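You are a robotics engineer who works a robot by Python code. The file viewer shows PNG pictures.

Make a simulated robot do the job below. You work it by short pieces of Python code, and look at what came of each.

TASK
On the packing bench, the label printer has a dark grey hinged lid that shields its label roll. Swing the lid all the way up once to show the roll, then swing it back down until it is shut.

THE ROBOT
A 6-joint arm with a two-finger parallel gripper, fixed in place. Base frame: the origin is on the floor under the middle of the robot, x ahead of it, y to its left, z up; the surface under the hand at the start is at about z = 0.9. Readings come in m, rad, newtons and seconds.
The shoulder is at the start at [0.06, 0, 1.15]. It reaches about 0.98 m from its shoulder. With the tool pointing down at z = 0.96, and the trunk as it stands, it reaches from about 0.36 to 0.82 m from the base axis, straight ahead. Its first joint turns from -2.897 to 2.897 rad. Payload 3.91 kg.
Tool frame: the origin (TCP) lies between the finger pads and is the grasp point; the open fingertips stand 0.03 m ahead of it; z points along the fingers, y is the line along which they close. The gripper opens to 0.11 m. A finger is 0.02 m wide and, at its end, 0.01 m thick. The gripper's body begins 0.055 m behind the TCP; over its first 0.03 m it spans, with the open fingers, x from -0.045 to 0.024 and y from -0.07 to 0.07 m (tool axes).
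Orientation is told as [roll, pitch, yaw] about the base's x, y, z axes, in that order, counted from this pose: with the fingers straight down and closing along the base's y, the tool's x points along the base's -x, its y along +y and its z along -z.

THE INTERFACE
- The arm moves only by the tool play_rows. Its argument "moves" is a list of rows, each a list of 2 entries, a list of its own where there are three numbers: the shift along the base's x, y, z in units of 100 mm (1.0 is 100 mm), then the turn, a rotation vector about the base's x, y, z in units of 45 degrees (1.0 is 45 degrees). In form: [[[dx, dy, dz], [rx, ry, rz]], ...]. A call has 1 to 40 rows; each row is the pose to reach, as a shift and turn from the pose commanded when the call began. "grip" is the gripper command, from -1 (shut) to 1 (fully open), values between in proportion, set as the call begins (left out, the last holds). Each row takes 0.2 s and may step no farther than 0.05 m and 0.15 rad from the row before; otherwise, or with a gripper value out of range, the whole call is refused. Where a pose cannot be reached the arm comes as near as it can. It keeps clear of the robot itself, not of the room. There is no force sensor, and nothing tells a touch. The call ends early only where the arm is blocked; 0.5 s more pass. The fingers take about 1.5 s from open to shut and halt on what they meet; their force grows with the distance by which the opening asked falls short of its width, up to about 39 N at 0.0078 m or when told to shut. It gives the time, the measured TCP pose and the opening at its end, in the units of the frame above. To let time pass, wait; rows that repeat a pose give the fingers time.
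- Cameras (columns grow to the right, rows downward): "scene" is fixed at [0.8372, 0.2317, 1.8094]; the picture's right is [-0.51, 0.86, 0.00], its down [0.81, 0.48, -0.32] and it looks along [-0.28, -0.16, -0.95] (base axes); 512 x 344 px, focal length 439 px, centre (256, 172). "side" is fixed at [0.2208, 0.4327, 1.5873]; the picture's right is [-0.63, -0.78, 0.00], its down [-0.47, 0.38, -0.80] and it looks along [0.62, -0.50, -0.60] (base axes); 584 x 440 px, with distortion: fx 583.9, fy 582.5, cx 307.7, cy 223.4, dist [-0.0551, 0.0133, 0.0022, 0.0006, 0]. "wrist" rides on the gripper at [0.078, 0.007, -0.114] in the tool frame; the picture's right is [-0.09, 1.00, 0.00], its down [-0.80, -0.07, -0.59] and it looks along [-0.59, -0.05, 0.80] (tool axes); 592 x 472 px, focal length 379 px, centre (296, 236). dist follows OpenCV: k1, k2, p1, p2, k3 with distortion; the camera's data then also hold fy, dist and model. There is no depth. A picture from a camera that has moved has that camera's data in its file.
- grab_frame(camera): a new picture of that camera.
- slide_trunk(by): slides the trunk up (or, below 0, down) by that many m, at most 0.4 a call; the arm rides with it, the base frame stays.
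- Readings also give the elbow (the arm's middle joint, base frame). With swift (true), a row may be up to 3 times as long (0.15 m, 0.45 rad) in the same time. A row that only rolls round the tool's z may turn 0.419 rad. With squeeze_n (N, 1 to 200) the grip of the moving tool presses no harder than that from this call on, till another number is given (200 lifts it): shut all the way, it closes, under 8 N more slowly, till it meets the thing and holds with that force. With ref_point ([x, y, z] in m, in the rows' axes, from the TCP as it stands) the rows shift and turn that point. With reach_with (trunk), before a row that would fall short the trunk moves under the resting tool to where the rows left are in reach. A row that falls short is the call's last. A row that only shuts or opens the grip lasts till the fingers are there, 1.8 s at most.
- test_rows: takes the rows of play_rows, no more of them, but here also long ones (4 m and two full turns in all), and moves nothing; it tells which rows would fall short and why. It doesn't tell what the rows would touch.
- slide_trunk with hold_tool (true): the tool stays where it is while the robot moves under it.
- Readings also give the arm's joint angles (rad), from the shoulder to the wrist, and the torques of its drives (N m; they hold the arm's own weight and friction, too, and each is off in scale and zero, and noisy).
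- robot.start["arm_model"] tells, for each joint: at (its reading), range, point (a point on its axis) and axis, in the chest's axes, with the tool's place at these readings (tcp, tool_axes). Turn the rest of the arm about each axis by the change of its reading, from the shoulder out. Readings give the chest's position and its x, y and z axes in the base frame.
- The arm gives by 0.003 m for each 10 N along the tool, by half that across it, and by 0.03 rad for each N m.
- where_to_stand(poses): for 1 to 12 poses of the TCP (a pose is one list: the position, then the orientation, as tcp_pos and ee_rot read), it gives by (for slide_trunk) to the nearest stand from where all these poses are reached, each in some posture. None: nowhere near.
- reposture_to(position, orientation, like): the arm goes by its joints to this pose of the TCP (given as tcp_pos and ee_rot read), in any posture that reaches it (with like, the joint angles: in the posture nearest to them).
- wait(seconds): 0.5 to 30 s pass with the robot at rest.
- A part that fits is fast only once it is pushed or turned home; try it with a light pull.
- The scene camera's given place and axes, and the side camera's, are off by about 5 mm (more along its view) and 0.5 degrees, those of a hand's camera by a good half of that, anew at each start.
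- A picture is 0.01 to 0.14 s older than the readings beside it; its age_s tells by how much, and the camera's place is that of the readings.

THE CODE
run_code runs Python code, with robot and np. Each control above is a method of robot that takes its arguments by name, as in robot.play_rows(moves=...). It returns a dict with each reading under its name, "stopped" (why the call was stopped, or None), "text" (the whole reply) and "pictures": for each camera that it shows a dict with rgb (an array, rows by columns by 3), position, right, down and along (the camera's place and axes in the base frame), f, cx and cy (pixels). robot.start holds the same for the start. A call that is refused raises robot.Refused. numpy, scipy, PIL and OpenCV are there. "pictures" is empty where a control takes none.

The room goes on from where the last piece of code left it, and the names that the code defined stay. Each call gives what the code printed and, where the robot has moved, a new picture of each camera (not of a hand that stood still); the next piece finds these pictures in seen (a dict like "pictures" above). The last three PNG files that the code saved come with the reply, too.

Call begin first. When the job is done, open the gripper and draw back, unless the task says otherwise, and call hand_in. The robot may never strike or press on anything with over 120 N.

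Request:
begin()

```text
The code runs in /workdir/runs/start0.
t: 0.0
tcp_pos: [0.461, 0.0155, 1.2191]
ee_rot: [0.0, 0.001, -0.001]
grip_width: 0.1102
joint angles: [-0.04, 0.033, 0.0, 1.981, 0.0, 1.127, 0.04]
joint torques: [-1.19, -9.36, -0.3, -5.7, 0.2, 0.05, -0.02]
elbow: [0.111, 0.0014, 1.5478]
trunk travel left (down, up): [-0.575, 0.035]
chest position: [0.0003, 0.0003, 1.1506]
chest axes: [[1.0, -0.0002, -0.0001], [0.0002, 1.0, 0.0], [0.0001, 0.0, 1.0]]
at 0 s; pictures: scene, wrist, side
```

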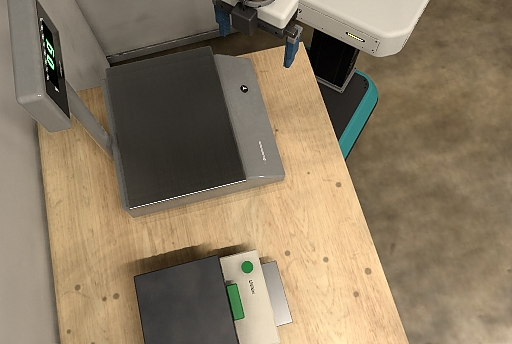

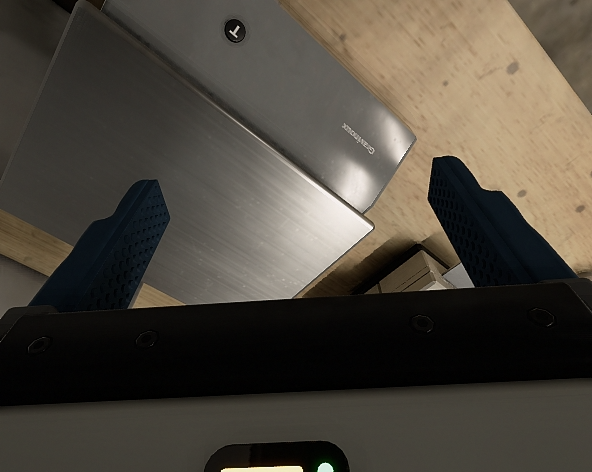

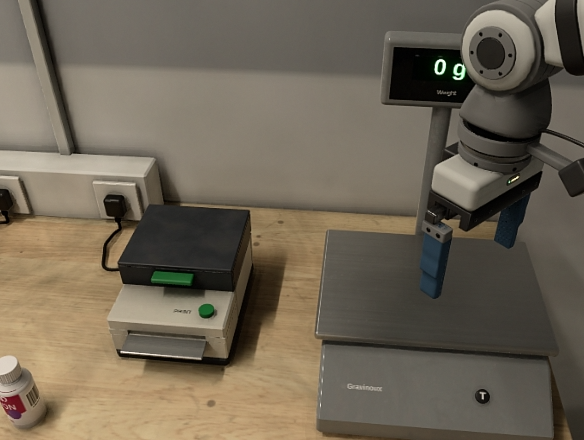

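```python
from PIL import Image
import json
print(robot.start.keys())
print(robot.start['text'])
print(robot.start['arm_model'])
P=robot.start['pictures']
for k,v in P.items():
    print(k,{a:b for a,b in v.items() if a!='rgb'})
im=Image.fromarray(P['side']['rgb']).crop((80,170,290,390)).resize((1050,1100),Image.BICUBIC); im.save('a.png')
im=Image.fromarray(P['scene']['rgb']).crop((110,220,330,344)).resize((1320,744),Image.BICUBIC); im.save('b.png')
```

```text
dict_keys(['stopped', 'text', 't', 'tcp_pos', 'ee_rot', 'grip_width', 'joint angles', 'joint torques', 'elbow', 'trunk travel left (down, up)', 'chest position', 'chest axes', 'pictures', 'arm_model'])
t: 0.0
tcp_pos: [0.461, 0.0155, 1.2191]
ee_rot: [0.0, 0.001, -0.001]
grip_width: 0.1102
joint angles: [-0.04, 0.033, 0.0, 1.981, 0.0, 1.127, 0.04]
joint torques: [-1.19, -9.36, -0.3, -5.7, 0.2, 0.05, -0.02]
elbow: [0.111, 0.0014, 1.5478]
trunk travel left (down, up): [-0.575, 0.035]
chest position: [0.0003, 0.0003, 1.1506]
chest axes: [[1.0, -0.0002, -0.0001], [0.0002, 1.0, 0.0], [0.0001, 0.0, 1.0]]
{'at': [-0.03979, 0.03334, 0.0, 1.98112, -0.00017, 1.12696, 0.03979], 'range': [[-2.86234, 2.86234], [-1.46608, 2.05949], [0.0, 0.0], [0.03491, 2.56563], [-2.86234, 2.86234], [-2.00713, 2.00713], [-3.00197, 3.00197]], 'point': [[0.0599, 0.0, -0.1598], [0.0599, 0.0, 0.0002], [0.0639, 0.0001, 0.1201], [0.1109, 0.002, 0.3987], [0.234, 0.0069, 0.382], [0.4611, 0.0159, 0.274], [0.4611, 0.0159, 0.204]], 'axis': [[0.0001, 0.0, -1.0], [-0.0397, 0.9992, 0.0], [0.0, 0.0, 0.0], [-0.0397, 0.9992, 0.0], [0.9025, 0.0359, -0.4291], [-0.0398, 0.9992, -0.0002], [0.0003, -0.0002, -1.0]], 'slides': [False, False, False, False, False, False, False], 'tcp': [0.4611, 0.0159, 0.069], 'tool_axes': [[-1.0, -0.0001, -0.0003], [-0.0001, 1.0, -0.0002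], [0.0003, -0.0002, -1.0]]}
scene {'position': array([0.8372, 0.2317, 1.8094]), 'right': array([-0.5101,  0.8601,  0.    ]), 'down': array([ 0.8141,  0.4829, -0.3226]), 'along': array([-0.2775, -0.1646, -0.9465]), 'f': 439.2, 'cx': 256.0, 'cy': 172.0, 'age_s': 0.103}
wrist {'position': array([0.3829, 0.0229, 1.3322]), 'right': array([ 0.0881,  0.9961, -0.0011]), 'down': array([ 0.8017, -0.0703,  0.5936]), 'along': array([ 0.5912, -0.0533, -0.8047]), 'f': 379.4, 'cx': 296.0, 'cy': 236.0, 'age_s': 0.114}
side {'position': array([0.2208, 0.4327, 1.5873]), 'right': array([-0.6318, -0.7751,  0.    ]), 'down': array([-0.4666,  0.3803, -0.7985]), 'along': array([ 0.619 , -0.5045, -0.6019]), 'f': 583.9, 'cx': 307.7, 'cy': 223.4, 'fy': 582.5, 'dist': array([-0.0551,  0.0133,  0.0022,  0.0006,  0.    ]), 'model': 'radial', 'age_s': 0.094}
at 0 s; pictures: a.png, b.png
```

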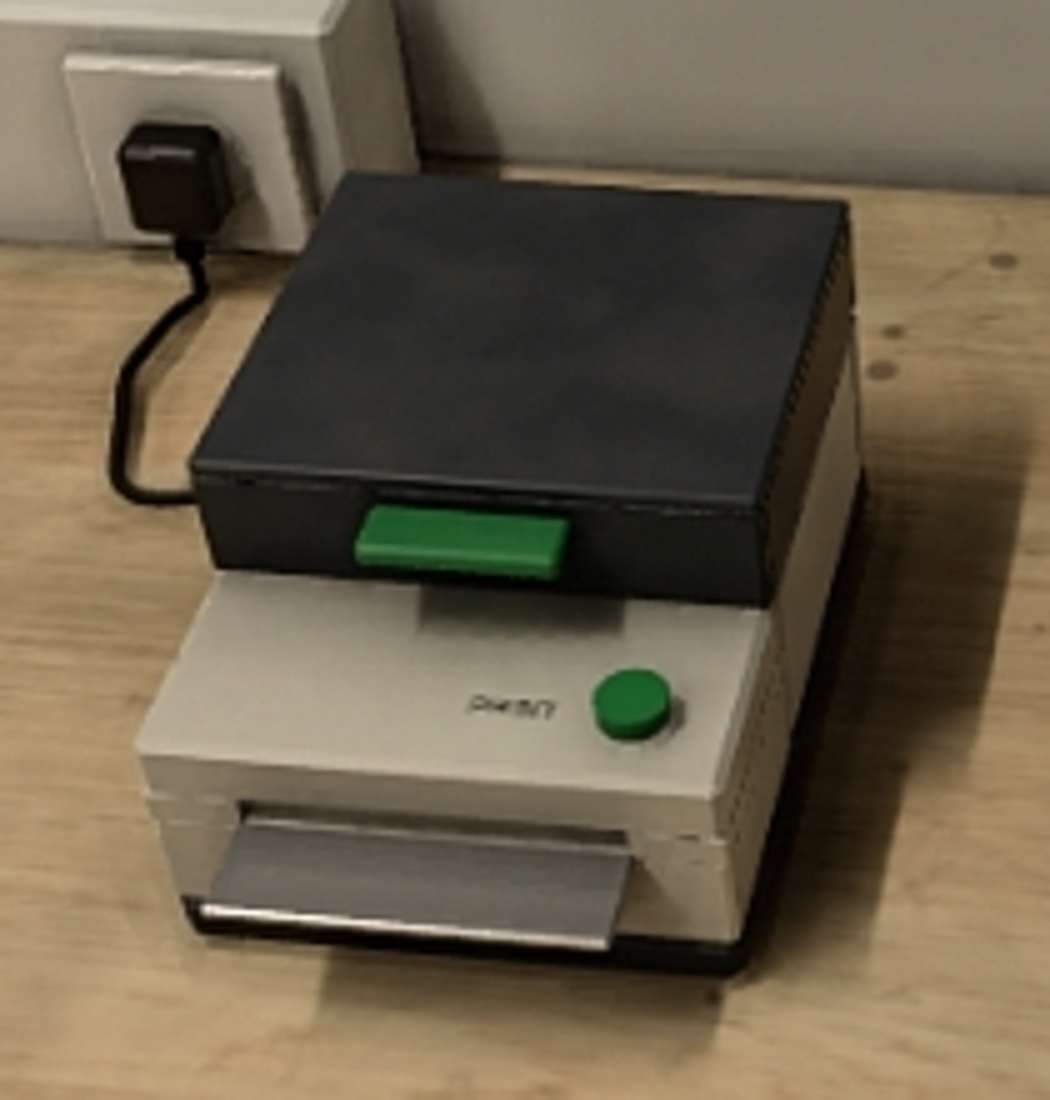

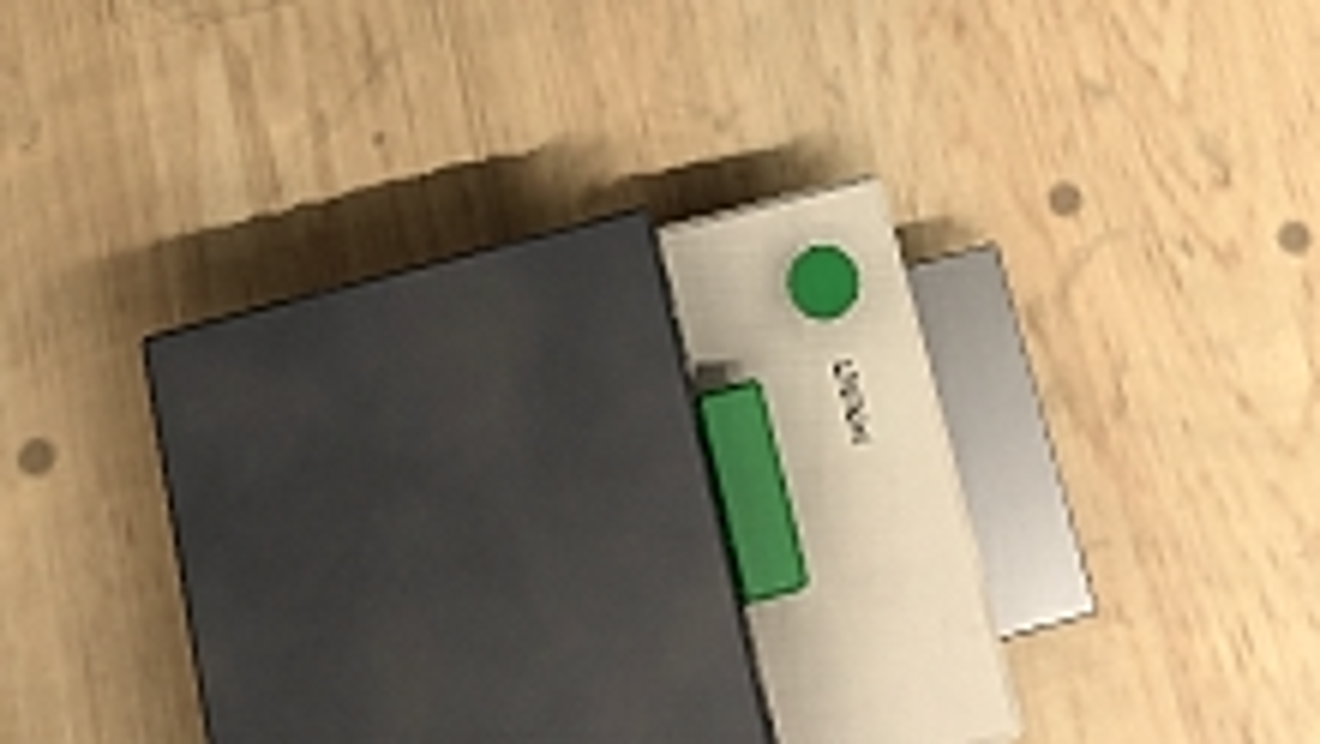

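```python
import cv2
from scipy.spatial.transform import Rotation as Rot
np.set_printoptions(precision=4,suppress=True)
def ray(c,u,v):
    if 'dist' in c:
        K=np.array([[c['f'],0,c['cx']],[0,c['fy'],c['cy']],[0,0,1]])
        x,y=cv2.undistortPoints(np.array([[[u,v]]],float),K,np.array(c['dist']))[0,0]
    else:
        x=(u-c['cx'])/c['f'];y=(v-c['cy'])/c['f']
    d=c['along']+x*c['right']+y*c['down']
    return np.array(c['position']),d/np.linalg.norm(d)
def tri(*rs):
    A=np.zeros((3,3));b=np.zeros(3)
    for o,d in rs:
        M=np.eye(3)-np.outer(d,d);A+=M;b+=M@o
    p=np.linalg.solve(A,b)
    return p,[round(float(np.linalg.norm(np.cross(p-o,d))),4) for o,d in rs]
def onz(c,u,v,z):
    o,d=ray(c,u,v);return o+d*(z-o[2])/d[2]
def proj(c,p):
    p=np.atleast_2d(p)-c['position']
    q=np.stack([p@c['right'],p@c['down'],p@c['along']],1)
    K=np.array([[c['f'],0,c['cx']],[0,c.get('fy',c['f']),c['cy']],[0,0,1]])
    return cv2.projectPoints(q,np.zeros(3),np.zeros(3),K,np.array(c.get('dist',np.zeros(5))))[0][:,0]
S=lambda x,y:(80+x/5,170+y/5)
C=lambda x,y:(110+x/6,220+y/6)
pts={'lid_back_R':(S(848,203),C(145,342)),'lid_front_R':(S(757,503),C(648,210)),
'tab_front_R':(S(560,550),C(760,378)),'tab_front_L':(S(357,542),C(808,588)),'tab_back_R':(S(570,517),C(698,397)),'tab_back_L':(S(372,505),C(748,603)),
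'button':(S(632,697),C(823,282)),'body_front_R':(S(718,795),C(877,178)),'tray_R':(S(608,945),C(997,243)),'tray_L':(S(200,910),C(1096,610)),'body_lid_R':(S(770,610),C(660,232))}
T={}
for k,(s,c) in pts.items():
    T[k],e=tri(ray(P['side'],*s),ray(P['scene'],*c));print(k,T[k],e)
z=T['lid_front_R'][2]
for s in [(192,465),(345,175),(848,203),(757,503)]: print(onz(P['side'],*S(*s),z))
```

```text
lid_back_R [0.8826 0.014  1.0285] [0.0019, 0.0019]
lid_front_R [0.7763 0.1191 1.0291] [0.0019, 0.0019]
tab_front_R [0.8    0.1715 1.024 ] [0.0013, 0.0013]
tab_front_L [0.8425 0.2137 1.0213] [0.0018, 0.0018]
tab_back_R [0.8139 0.1595 1.0205] [0.0023, 0.0023]
tab_back_L [0.8548 0.2019 1.0206] [0.0025, 0.0025]
button [0.7648 0.1717 0.9931] [0.0024, 0.0024]
body_front_R [0.7276 0.1684 0.9816] [0.0019, 0.0019]
tray_R [0.7222 0.2103 0.9544] [0.0023, 0.0023]
tray_L [0.8036 0.2928 0.9554] [0.0032, 0.0032]
body_lid_R [0.7765 0.119  0.9863] [0.0013, 0.0013]
[0.8955 0.2407 1.0291]
[1.0017 0.1374 1.0291]
[0.8821 0.0165 1.0291]
[0.7767 0.121  1.0291]
at 0 s; pictures: none, as the robot has not moved
```

```python
for k,(s,c) in {'scale_front_L':((315,335),(247,180)),'scale_back_L':((327,230),(128,210)),'scale_T':((483,396),(244,89)),'disp_topL':((386,33),(20,103)),'disp_botL':((382,102),(70,128)),'scale_base_FL':((317,430),(285,178))}.items():
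    print(k,*tri(ray(P['side'],*s),ray(P['scene'],*c)))
u=np.array([0.8955-0.7767,0.2407-0.121,0]);u/=np.linalg.norm(u);n=np.array([-u[1],u[0],0]);Z=np.array([0,0,1.])
H0=np.array([0.942,0.076,0.0])
loc=lambda p:np.array([(p-H0)@u,(p-H0)@n,p[2]])
print(u,n)
for s in [(170,202),(300,210),(400,216)]: print('wall',onz(P['side'],*s,0.9),loc(onz(P['side'],*s,0.9)))
for s in [(38,130),(55,300)]: print('wall',loc(onz(P['scene'],*s,0.9)))
for s in [(228,365),(120,357),(253,268),(20,425)]: print('base',loc(onz(P['side'],*s,0.9)))
for k in T: print(k,loc(T[k]))
AM=robot.start['arm_model']
q_at=np.array(AM['at']);AX=np.array(AM['axis']);PT=np.array(AM['point']);RG=np.array(AM['range'])
R_at=np.array(AM['tool_axes']).T;p_at=np.array(AM['tcp'])
def fk(q,zc=1.1506,allp=False):
    R=np.eye(3);t=np.zeros(3);ps=[]
    for i in range(7):
        ps.append(R@PT[i]+t+[0,0,zc])
        if i==2: continue
        Ri=Rot.from_rotvec(AX[i]/np.linalg.norm(AX[i])*(q[i]-q_at[i])).as_matrix()
        t=R@(PT[i]-Ri@PT[i])+t;R=R@Ri
    if allp: return R@p_at+t+[0,0,zc],R@R_at,np.array(ps)
    return R@p_at+t+[0,0,zc],R@R_at
from scipy.optimize import least_squares
idx=[0,1,3,4,5,6]
def ik(p,R,q0,zc=1.1506):
    def f(x):
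        q=np.zeros(7);q[idx]=x;pp,RR=fk(q,zc)
        return np.r_[pp-p,0.2*Rot.from_matrix(RR@R.T).as_rotvec()]
    x0=np.clip(np.array(q0)[idx],RG[idx,0]+1e-4,RG[idx,1]-1e-4)
    r=least_squares(f,x0,bounds=(RG[idx,0],RG[idx,1]))
    q=np.zeros(7);q[idx]=r.x
    return q,np.linalg.norm(r.fun)
R0=np.diag([-1.,1,-1])
def Rof(rpy): return Rot.from_euler('xyz',rpy).as_matrix()@R0
def rpyof(R): return Rot.from_matrix(R@R0.T).as_euler('xyz')
print(fk(q_at))
```

```text
scale_front_L [0.6247 0.0875 1.0019] [0.003, 0.003]
scale_back_L [ 0.7899 -0.0755  1.0006] [0.0028, 0.0028]
scale_T [ 0.4367 -0.036   0.9588] [0.0006, 0.0006]
disp_topL [ 0.766  -0.1513  1.3193] [0.0012, 0.0012]
disp_botL [ 0.7469 -0.134   1.228 ] [0.0013, 0.0013]
scale_base_FL [0.5562 0.1396 0.9141] [0.0034, 0.0034]
[0.7044 0.7098 0.    ] [-0.7098  0.7044  0.    ]
wall [1.1644 0.0303 0.9   ] [ 0.1242 -0.1901  0.9   ]
wall [ 0.9723 -0.1598  0.9   ] [-0.146  -0.1876  0.9   ]
wall [ 0.8306 -0.3014  0.9   ] [-0.3464 -0.1868  0.9   ]
wall [-0.4843 -0.1901  0.9   ]
wall [-0.1033 -0.1928  0.9   ]
base [-0.0823  0.2149  0.9   ]
base [0.0834 0.2169 0.9   ]
base [-0.082  -0.0036  0.9   ]
base [0.1787 0.3464 0.9   ]
lid_back_R [-0.0858 -0.0015  1.0285]
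lid_front_R [-0.0862  0.1479  1.0291]
tab_front_R [-0.0322  0.1681  1.024 ]
tab_front_L [0.0276 0.1677 1.0213]
tab_back_R [-0.031   0.1497  1.0205]
tab_back_L [0.0279 0.1505 1.0206]
button [-0.0569  0.1932  0.9931]
body_front_R [-0.0854  0.2173  0.9816]
tray_R [-0.0595  0.2506  0.9544]
tray_L [0.0564 0.2509 0.9554]
body_lid_R [-0.086   0.1478  0.9863]
(array([0.4611, 0.0159, 1.2196]), array([[-1.    , -0.0001,  0.0003],
       [-0.0001,  1.    , -0.0002],
       [-0.0003, -0.0002, -1.    ]]))
at 0 s; pictures: none, as the robot has not moved
```

```python
cmd={'p':np.array(robot.start['tcp_pos']),'R':Rof(robot.start['ee_rot'])}
last=robot.start
def rows_for(path,step=0.02,astep=0.08):
    rows=[];p0,Rr=cmd['p'],cmd['R'];pa,Ra=p0,Rr
    for p,R in path:
        rv=Rot.from_matrix(R@Ra.T).as_rotvec()
        k=max(1,int(np.ceil(max(np.linalg.norm(p-pa)/step,np.linalg.norm(rv)/astep)-1e-6)))
        for i in range(1,k+1):
            pi=pa+(p-pa)*i/k;Ri=Rot.from_rotvec(rv*i/k).as_matrix()@Ra
            rows.append([((pi-p0)*10).tolist(),(Rot.from_matrix(Ri@Rr.T).as_rotvec()/(np.pi/4)).tolist()])
        pa,Ra=p,R
    return rows
def go(path,step=0.02,astep=0.08,**kw):
    global last
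    rows=rows_for(path,step,astep)
    r=robot.play_rows(moves=rows,**kw);last=r
    cmd['p'],cmd['R']=np.array(path[-1][0]),path[-1][1]
    e=np.array(r['tcp_pos'])-cmd['p'];er=Rot.from_matrix(Rof(r['ee_rot'])@cmd['R'].T).as_rotvec()
    print('rows',len(rows),'stopped',r['stopped'],'tcp',r['tcp_pos'],'loc',loc(np.array(r['tcp_pos'])),'err',e,er,'w',r['grip_width'])
    print(' q',r['joint angles'],'tau',r['joint torques'],'chest',r['chest position'][2])
    if r['stopped']:
        print(r['text']);cmd['p'],cmd['R']=np.array(r['tcp_pos']),Rof(r['ee_rot'])
    return r
def test(path,step=0.04,astep=0.14):
    print(robot.test_rows(moves=rows_for(path,step,astep))['text'])
def crop(c,box,s,name):
    im=Image.fromarray(c['rgb']).crop(box);im=im.resize((int(im.width*s),int(im.height*s)),Image.BICUBIC);im.save(name)
d=np.radians
path=[(np.array([0.70,0.04,1.15]),Rof([0,d(-20),d(15)]))]
test(path)
r=go(path)
```

```text
every row is in reach
rows 13 stopped None tcp [0.7009, 0.0404, 1.1491] loc [-0.1951  0.146   1.1491] err [ 0.0009  0.0004 -0.0009] [-0.0014  0.0018 -0.0041] w 0.1102
 q [-0.04, 0.51, 0.0, 1.543, 0.106, 0.75, -0.284] tau [-1.05, -19.02, -0.26, -5.8, 0.28, -0.34, -0.02] chest 1.1507
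at 3 s; pictures: scene, wrist, side
```

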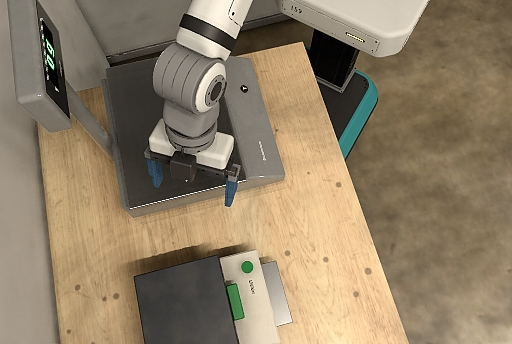

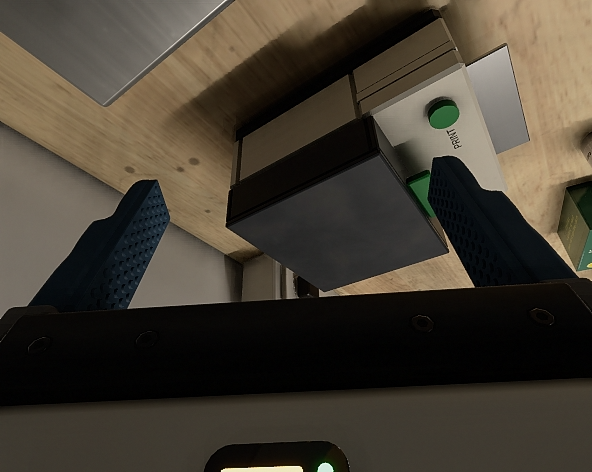

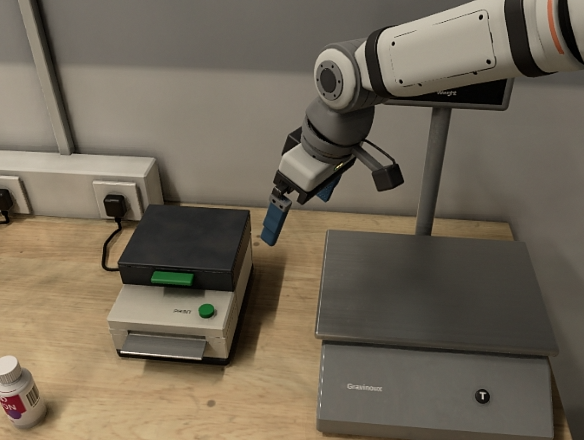

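```python
W1=seen['wrist']
def crop(c,box,s,name,g=1.0):
    a=(255*(c['rgb']/255.)**g).astype(np.uint8)
    im=Image.fromarray(a).crop(box);im=im.resize((int(im.width*s),int(im.height*s)),Image.BICUBIC);im.save(name)
crop(W1,(210,0,540,300),4,'a.png',0.55)
```

```text
at 3 s; pictures: a.png
```

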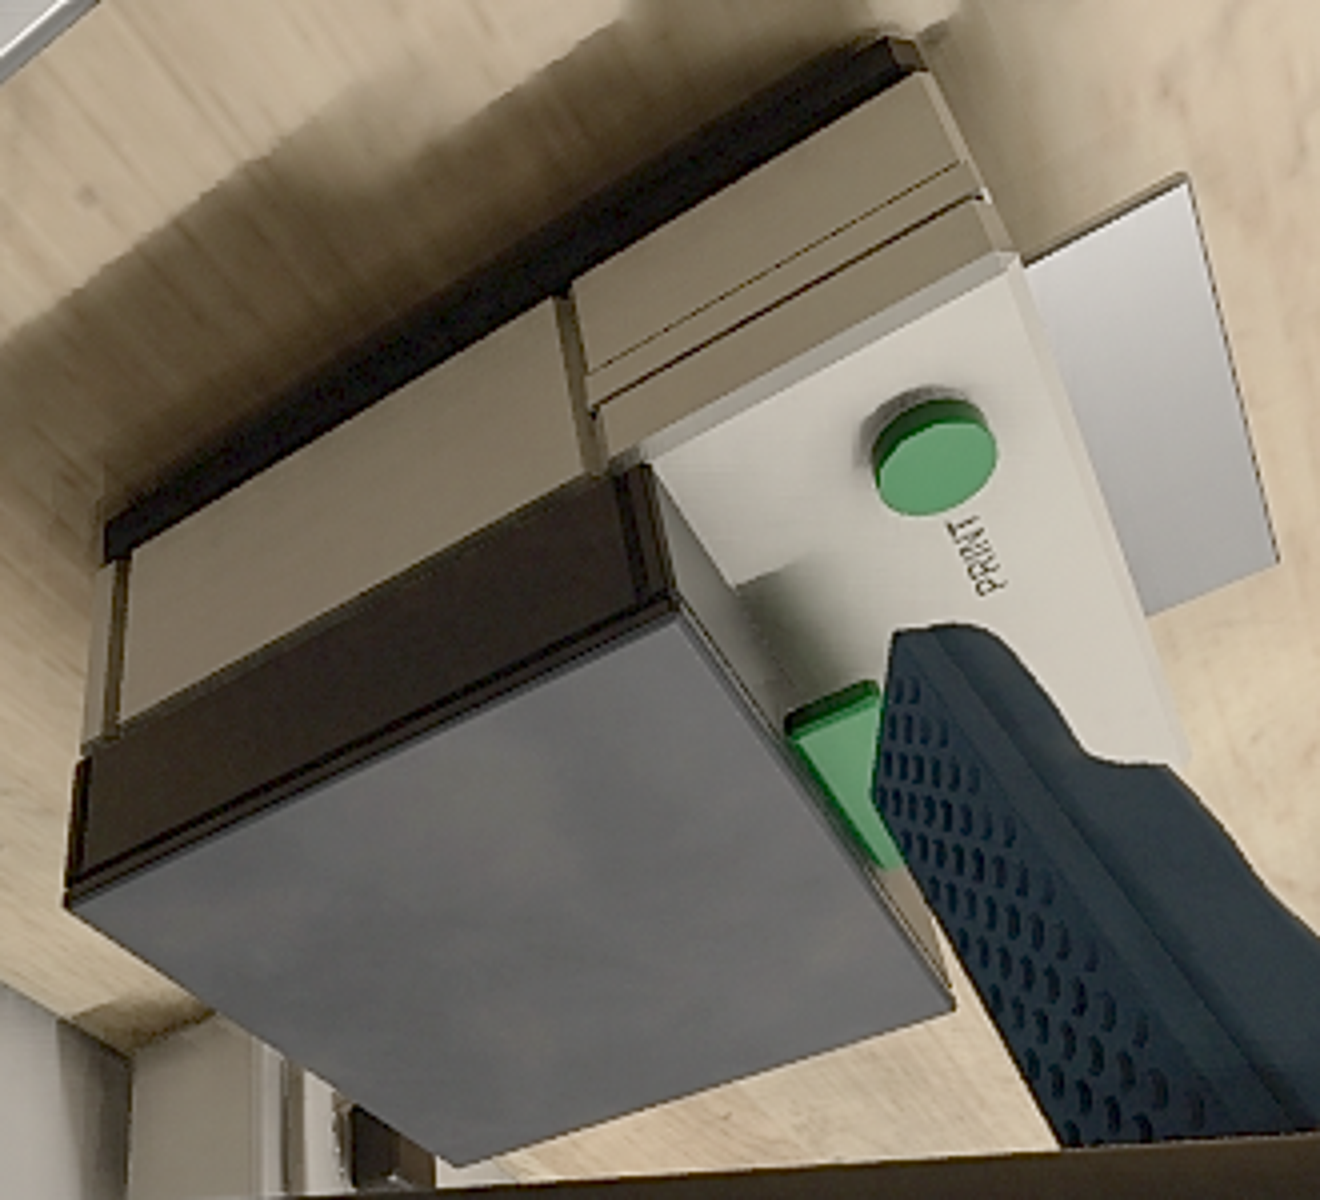

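```python
A=lambda x,y:(210+x/4-0.375,y/4-0.375)
wp={'lid_back_R':A(66,908),'lid_front_R':A(678,612),'button':A(937,467),'tray_R':A(1188,177),'tray_L':A(1278,560),'body_lid_R':A(648,463),'tab_back_R':A(790,738)}
for k,w in wp.items():
    s,c=pts[k]
    p,e=tri(ray(P['side'],*s),ray(P['scene'],*c),ray(W1,*w));print(k,loc(p),e)
def onu(c,px,uu):
    o,dd=ray(c,*px);return loc(o+dd*(uu-(o-H0)@u)/(dd@u))
for k,w in {'seam back':A(82,755),'top back':A(66,908),'seam front':A(648,463),'top front':A(678,612),'base back':A(105,525),'base front':A(890,38)}.items(): print(k,onu(W1,w,-0.085))
for k,w in {'tab bot back':A(785,720),'tab top back':A(790,740),'tab bot front':A(872,680),'tab top front':A(880,697)}.items(): print(k,onu(W1,w,-0.030))
print(loc(onz(W1,*A(953,1008),1.029)),loc(onz(W1,*A(457,1165),1.029)))
def W(uu,nn,zz): return H0+uu*u+nn*n+zz*Z
Ra=Rof([0,d(-60),d(-30)])
tip=W(-0.01,0.20,1.07)
pa=tip-0.03*Ra[:,2]
print(pa,ik(pa,Ra,last['joint angles']))
path=[(np.array([0.72,0.20,1.15]),Rof([0,d(-40),d(-10)])),(pa,Ra)]
test(path)
```

```text
lid_back_R [-0.0864 -0.0029  1.0262] [0.0027, 0.0016, 0.0013]
lid_front_R [-0.0868  0.1485  1.0268] [0.0029, 0.0021, 0.0028]
button [-0.0577  0.1948  0.9919] [0.0031, 0.003, 0.0035]
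tray_R [-0.0605  0.2524  0.9539] [0.003, 0.0029, 0.0036]
tray_L [0.0557 0.2522 0.9544] [0.0036, 0.0035, 0.0029]
body_lid_R [-0.0866  0.1487  0.9847] [0.0023, 0.0017, 0.0027]
tab_back_R [-0.0314  0.1502  1.0184] [0.003, 0.0024, 0.0024]
seam back [-0.085  -0.005   0.9765]
top back [-0.085  -0.0057  1.023 ]
seam front [-0.085   0.15    0.9801]
top front [-0.085   0.1497  1.0222]
base back [-0.085  -0.004   0.8924]
base front [-0.085   0.2191  0.8945]
tab bot back [-0.03    0.1513  1.01  ]
tab top back [-0.03    0.1513  1.0157]
tab bot front [-0.03    0.1706  1.0093]
tab top front [-0.03    0.1711  1.0144]
[0.0797 0.1498 1.029 ] [ 0.0793 -0.0003  1.029 ]
[0.7705 0.2228 1.085 ] (array([-0.5102,  0.8462,  0.    ,  1.3946, -1.4149,  0.8529,  2.0349]), np.float64(1.5662589265835909e-12))
every row is in reach
at 3 s; pictures: scene, wrist, side
```

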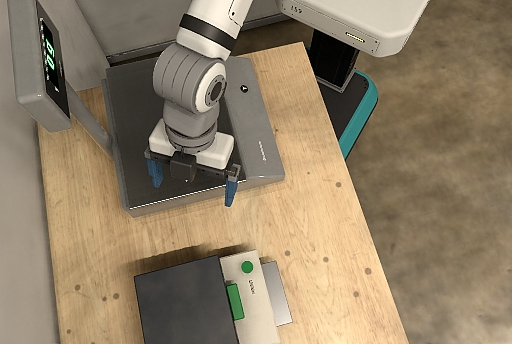

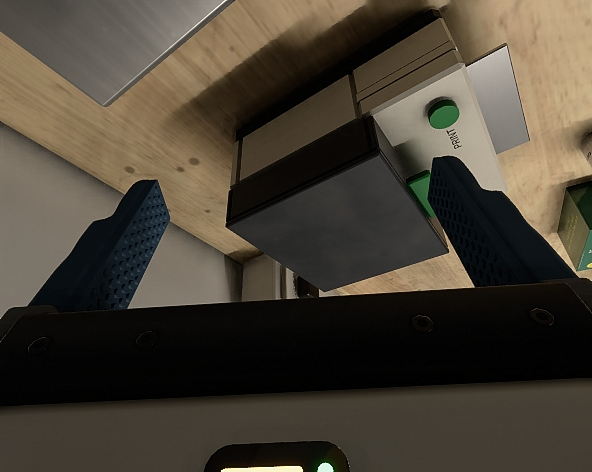

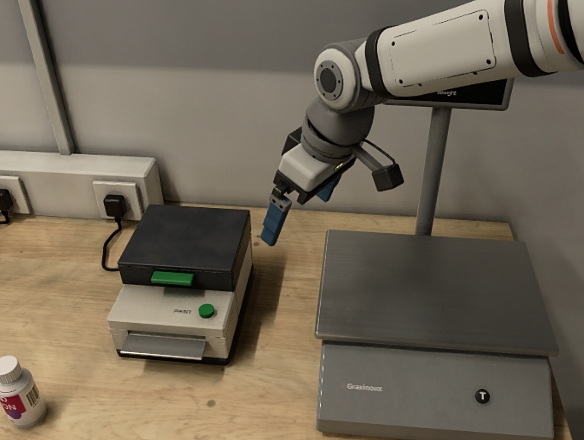

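```python
r=go(path)
W2=robot.grab_frame(camera='wrist')['pictures']['wrist']
crop(W2,(100,0,500,320),3,'a.png',0.6)
```

```text
rows 16 stopped None tcp [0.7708, 0.222, 1.0842] loc [-0.017   0.2244  1.0842] err [ 0.0003 -0.0008 -0.0008] [ 0.0017 -0.0031  0.0018] w 0.1102
 q [-0.511, 0.845, 0.0, 1.396, -1.419, 0.852, 2.039] tau [-1.72, -23.38, -0.29, -5.39, -0.69, 0.38, 0.01] chest 1.1507
at 7 s; pictures: scene, wrist, side, a.png
```

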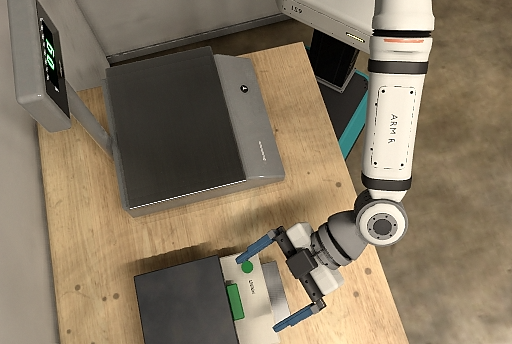

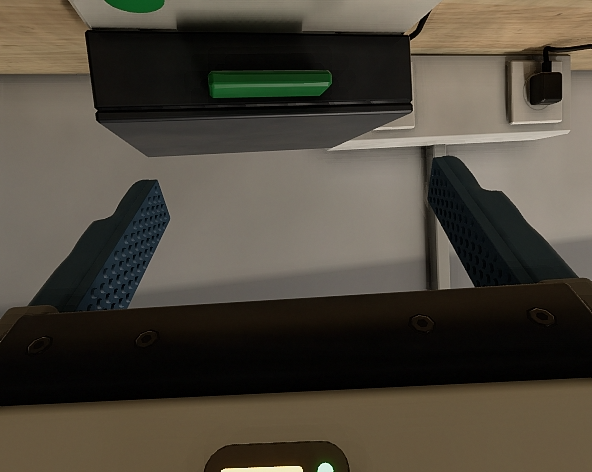

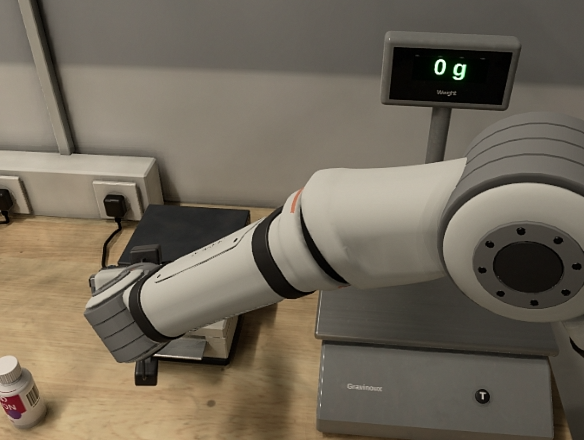

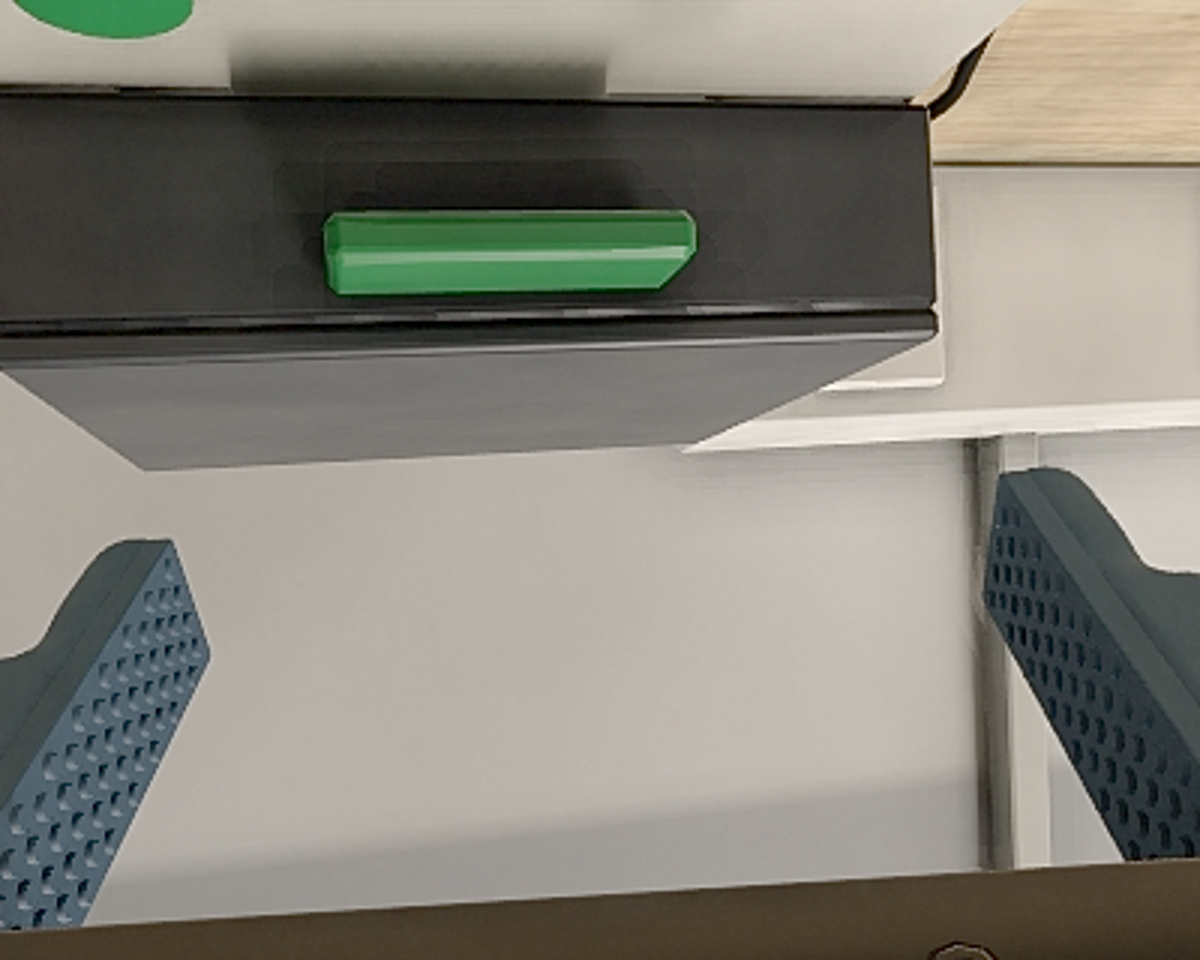

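```python
B=lambda x,y:(100+x/3-1/3,y/3-1/3)
for k,(a,b) in {'top front R':(A(678,612),(96,122)),'top front L':(A(953,1008),B(937,333)),'top back R':(A(66,908),B(143,470)),'top back L':(A(457,1165),B(697,443)),'seam front R':(A(648,463),(85,31)),'tab top back R':(A(790,740),B(338,295)),'tab bot front R':(A(872,680),B(335,212))}.items():
    p,e=tri(ray(W1,*a),ray(W2,*b));print(k,loc(p),e)
def onn(c,px,nn):
    o,dd=ray(c,*px);return loc(o+dd*(nn-(o-H0)@n)/(dd@n))
for k,w,nn in [('tab bot front R',B(335,212),.169),('tab bot front L',B(688,211),.169),('tab top front',B(510,260),.169),('tab top back',B(500,291),.15),('seam',B(500,98),.15),('top',B(500,348),.15),('seam L',B(928,108),.15)]: print(k,onn(W2,w,nn))
pt=np.array(last['tcp_pos']);Rt=Rof(last['ee_rot'])
for sy in(-1,1):
    for sx in (1,-1):
        print(sy,sx,proj(W2,pt+Rt@np.array([0.01*sx,0.055*sy,0.03])))
print('obs',B(173,540),B(210,657),B(1002,474),B(983,595))
print(loc(W2['position']))
```

```text
top front R [-0.0966  0.1533  1.0321] [0.0014, 0.0014]
top front L [0.0746 0.1505 1.0309] [0.0008, 0.0008]
top back R [-0.0963  0.0057  1.0327] [0.0013, 0.0013]
top back L [0.0719 0.0038 1.0326] [0.0004, 0.0004]
seam front R [-0.0955  0.1535  0.9902] [0.002, 0.002]
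tab top back R [-0.0398  0.1536  1.0221] [0.0013, 0.0013]
tab bot front R [-0.0391  0.1722  1.0147] [0.0018, 0.0018]
tab bot front R [-0.0401  0.169   1.0121]
tab bot front L [0.0184 0.169  1.0125]
tab top front [-0.0127  0.169   1.02  ]
tab top back [-0.0117  0.15    1.0201]
seam [-0.0088  0.15    0.9869]
top [-0.0126  0.15    1.0301]
seam L [0.0746 0.15   0.9878]
-1 1 [[163.7532 173.131 ]]
-1 -1 [[176.6123 212.6838]]
1 1 [[427.2564 152.3996]]
1 -1 [[421.8251 194.7697]]
obs (157.33333333333331, 179.66666666666666) (169.66666666666666, 218.66666666666666) (433.6666666666667, 157.66666666666666) (427.33333333333337, 198.0)
[-0.0457  0.3606  1.0729]
at 7 s; pictures: none, as the robot has not moved
```

```python
from PIL import ImageDraw
def overlay(c,box,s,name,P3,g=1.0):
    a=(255*(c['rgb']/255.)**g).astype(np.uint8)
    im=Image.fromarray(a).crop(box);im=im.resize((int(im.width*s),int(im.height*s)),Image.BICUBIC)
    dr=ImageDraw.Draw(im)
    for x,y in proj(c,np.array(P3)):
        X,Y=(x+0.5-box[0])*s,(y+0.5-box[1])*s
        dr.ellipse((X-3,Y-3,X+3,Y+3),fill=(255,0,0))
    im.save(name)
def tips(r):
    pt=np.array(r['tcp_pos']);Rt=Rof(r['ee_rot']);w=r['grip_width']/2
    return [pt+Rt@np.array([0.01*sx,w*sy,zz]) for sx in(-1,1) for sy in(-1,1) for zz in (0.03,0.0)]
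overlay(seen['scene'],(200,210,350,344),8,'a.png',tips(last))
```

```text
at 7 s; pictures: a.png
```

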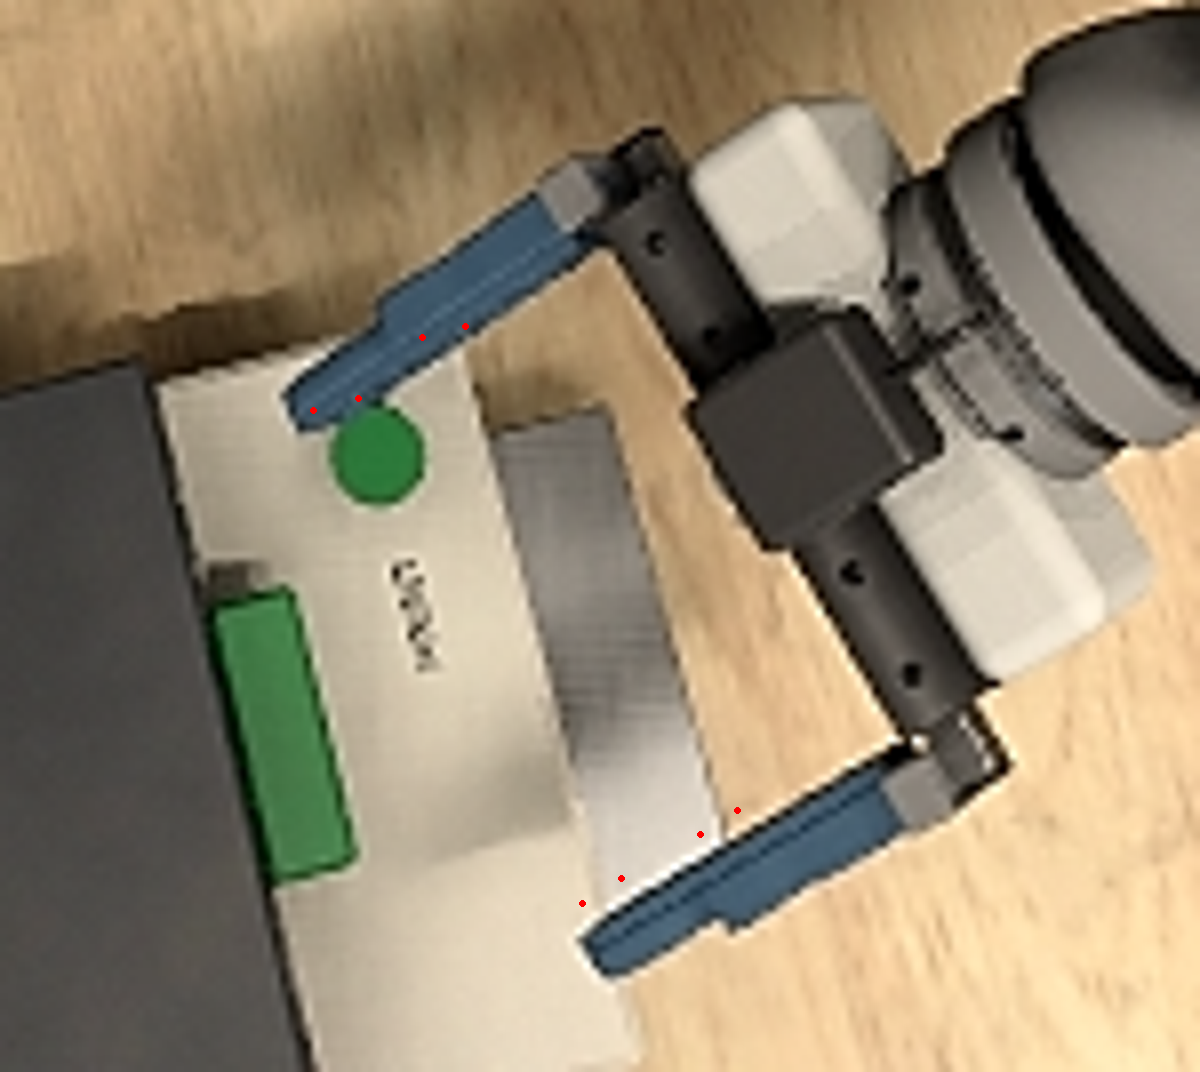

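```python
HG={'n':0.001,'z':0.987}
def lidax(th):
    th=d(th);return np.cos(th)*n+np.sin(th)*Z,-np.sin(th)*n+np.cos(th)*Z
def L(th,uu,rr,cc):
    r_,c_=lidax(th);return W(uu,HG['n'],HG['z'])+rr*r_+cc*c_
def toL(th,p):
    r_,c_=lidax(th);q=np.array(p)-W(0,HG['n'],HG['z']);return np.stack([q@u,q@r_,q@c_],-1)
def tdir(yaw,pit): return np.array([np.cos(d(pit))*np.cos(d(yaw)),np.cos(d(pit))*np.sin(d(yaw)),-np.sin(d(pit))])
def mkR(t,up):   # up: side of the upper finger (tool -y)
    y=-(up-(up@t)*t);y/=np.linalg.norm(y);return np.stack([np.cross(y,t),y,t],1)
G=0.032;gv=lambda g:2*g/0.11-1
def pose_low(R,ptip,g=G):  # ptip: middle of the lower pad's tip edge
    return ptip-R@np.array([0,g/2,0.03]),R
R_0=mkR(tdir(-45,15),Z);print(R_0)
p1=pose_low(R_0,L(0,-0.01,0.205,0.07))
p2=pose_low(R_0,L(0,-0.01,0.19,0.019))
print(ik(*p1,last['joint angles']),ik(*p2,last['joint angles']))
test([p1,p2])
r=go([p1],grip=gv(G))
```

```text
[[-0.7071 -0.183   0.683 ]
 [-0.7071  0.183  -0.683 ]
 [ 0.     -0.9659 -0.2588]]
(array([-0.5768,  1.0301,  0.    ,  1.182 , -1.4781,  1.2502,  0.5986]), np.float64(2.742346911959144e-14)) (array([-0.5554,  1.1213,  0.    ,  1.1457, -1.5098,  1.2292,  0.6552]), np.float64(4.0522105950158304e-13))
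every row is in reach
rows 19 stopped None tcp [0.7717, 0.2341, 1.0805] loc [-0.0078  0.2322  1.0805] err [0.0005 0.0025 0.0003] [-0.0007  0.0064 -0.0014] w 0.0321
 q [-0.578, 1.031, 0.0, 1.175, -1.471, 1.251, 0.59] tau [-0.78, -25.0, -0.36, -5.18, -0.9, 0.53, 0.0] chest 1.1506
at 11 s; pictures: scene, wrist, side
```

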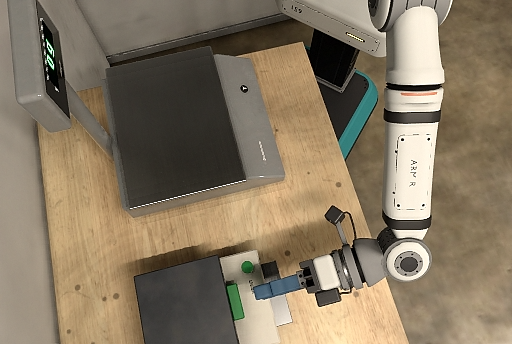

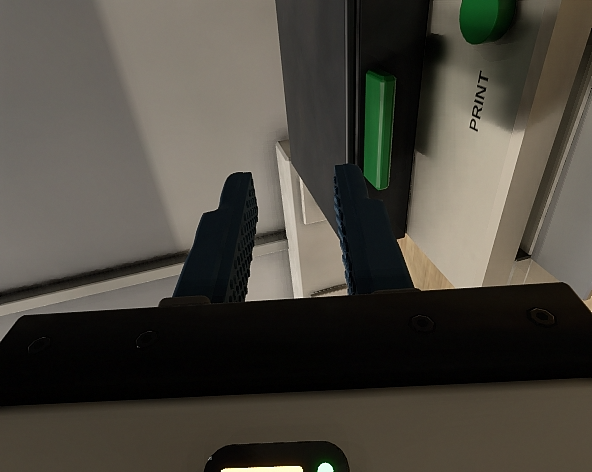

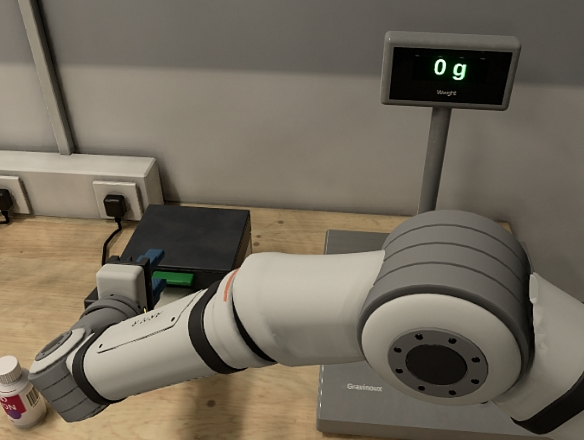

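```python
r=go([p2],step=0.01)
def box_edges(th,U,Rr,Cc):
    import itertools
    v=list(itertools.product(U,Rr,Cc));E=[]
    for i,a in enumerate(v):
        for b in v[i+1:]:
            if sum(x!=y for x,y in zip(a,b))==1:E.append((L(th,*a),L(th,*b)))
    return E
def model(c,box,s,name,th,g=0.6):
    a=(255*(c['rgb']/255.)**g).astype(np.uint8)
    im=Image.fromarray(a).crop(box);im=im.resize((int(im.width*s),int(im.height*s)),Image.BICUBIC)
    dr=ImageDraw.Draw(im)
    for E,col in((box_edges(th,(-0.095,0.075),(0,0.150),(0,0.043)),(255,0,0)),(box_edges(th,(-0.04,0.02),(0.150,0.169),(0.025,0.033)),(255,255,0))):
        for a,b in E:
            q=(proj(c,np.array([a,b]))+0.5-box[:2])*s
            dr.line(tuple(q.ravel()),fill=col,width=1)
    im.save(name)
W3=robot.grab_frame(camera='wrist')['pictures']['wrist']
model(W3,(150,0,500,320),3.5,'a.png',0)
```

```text
rows 6 stopped None tcp [0.7827, 0.2202, 1.0279] loc [-0.0099  0.2146  1.0279] err [ 0.0009 -0.0008 -0.0013] [ 0.0007  0.0049 -0.0014] w 0.0321
 q [-0.557, 1.124, 0.0, 1.138, -1.504, 1.23, 0.649] tau [-1.18, -25.48, -0.42, -5.25, -0.71, 0.57, -0.07] chest 1.1507
at 13 s; pictures: scene, wrist, side, a.png
```

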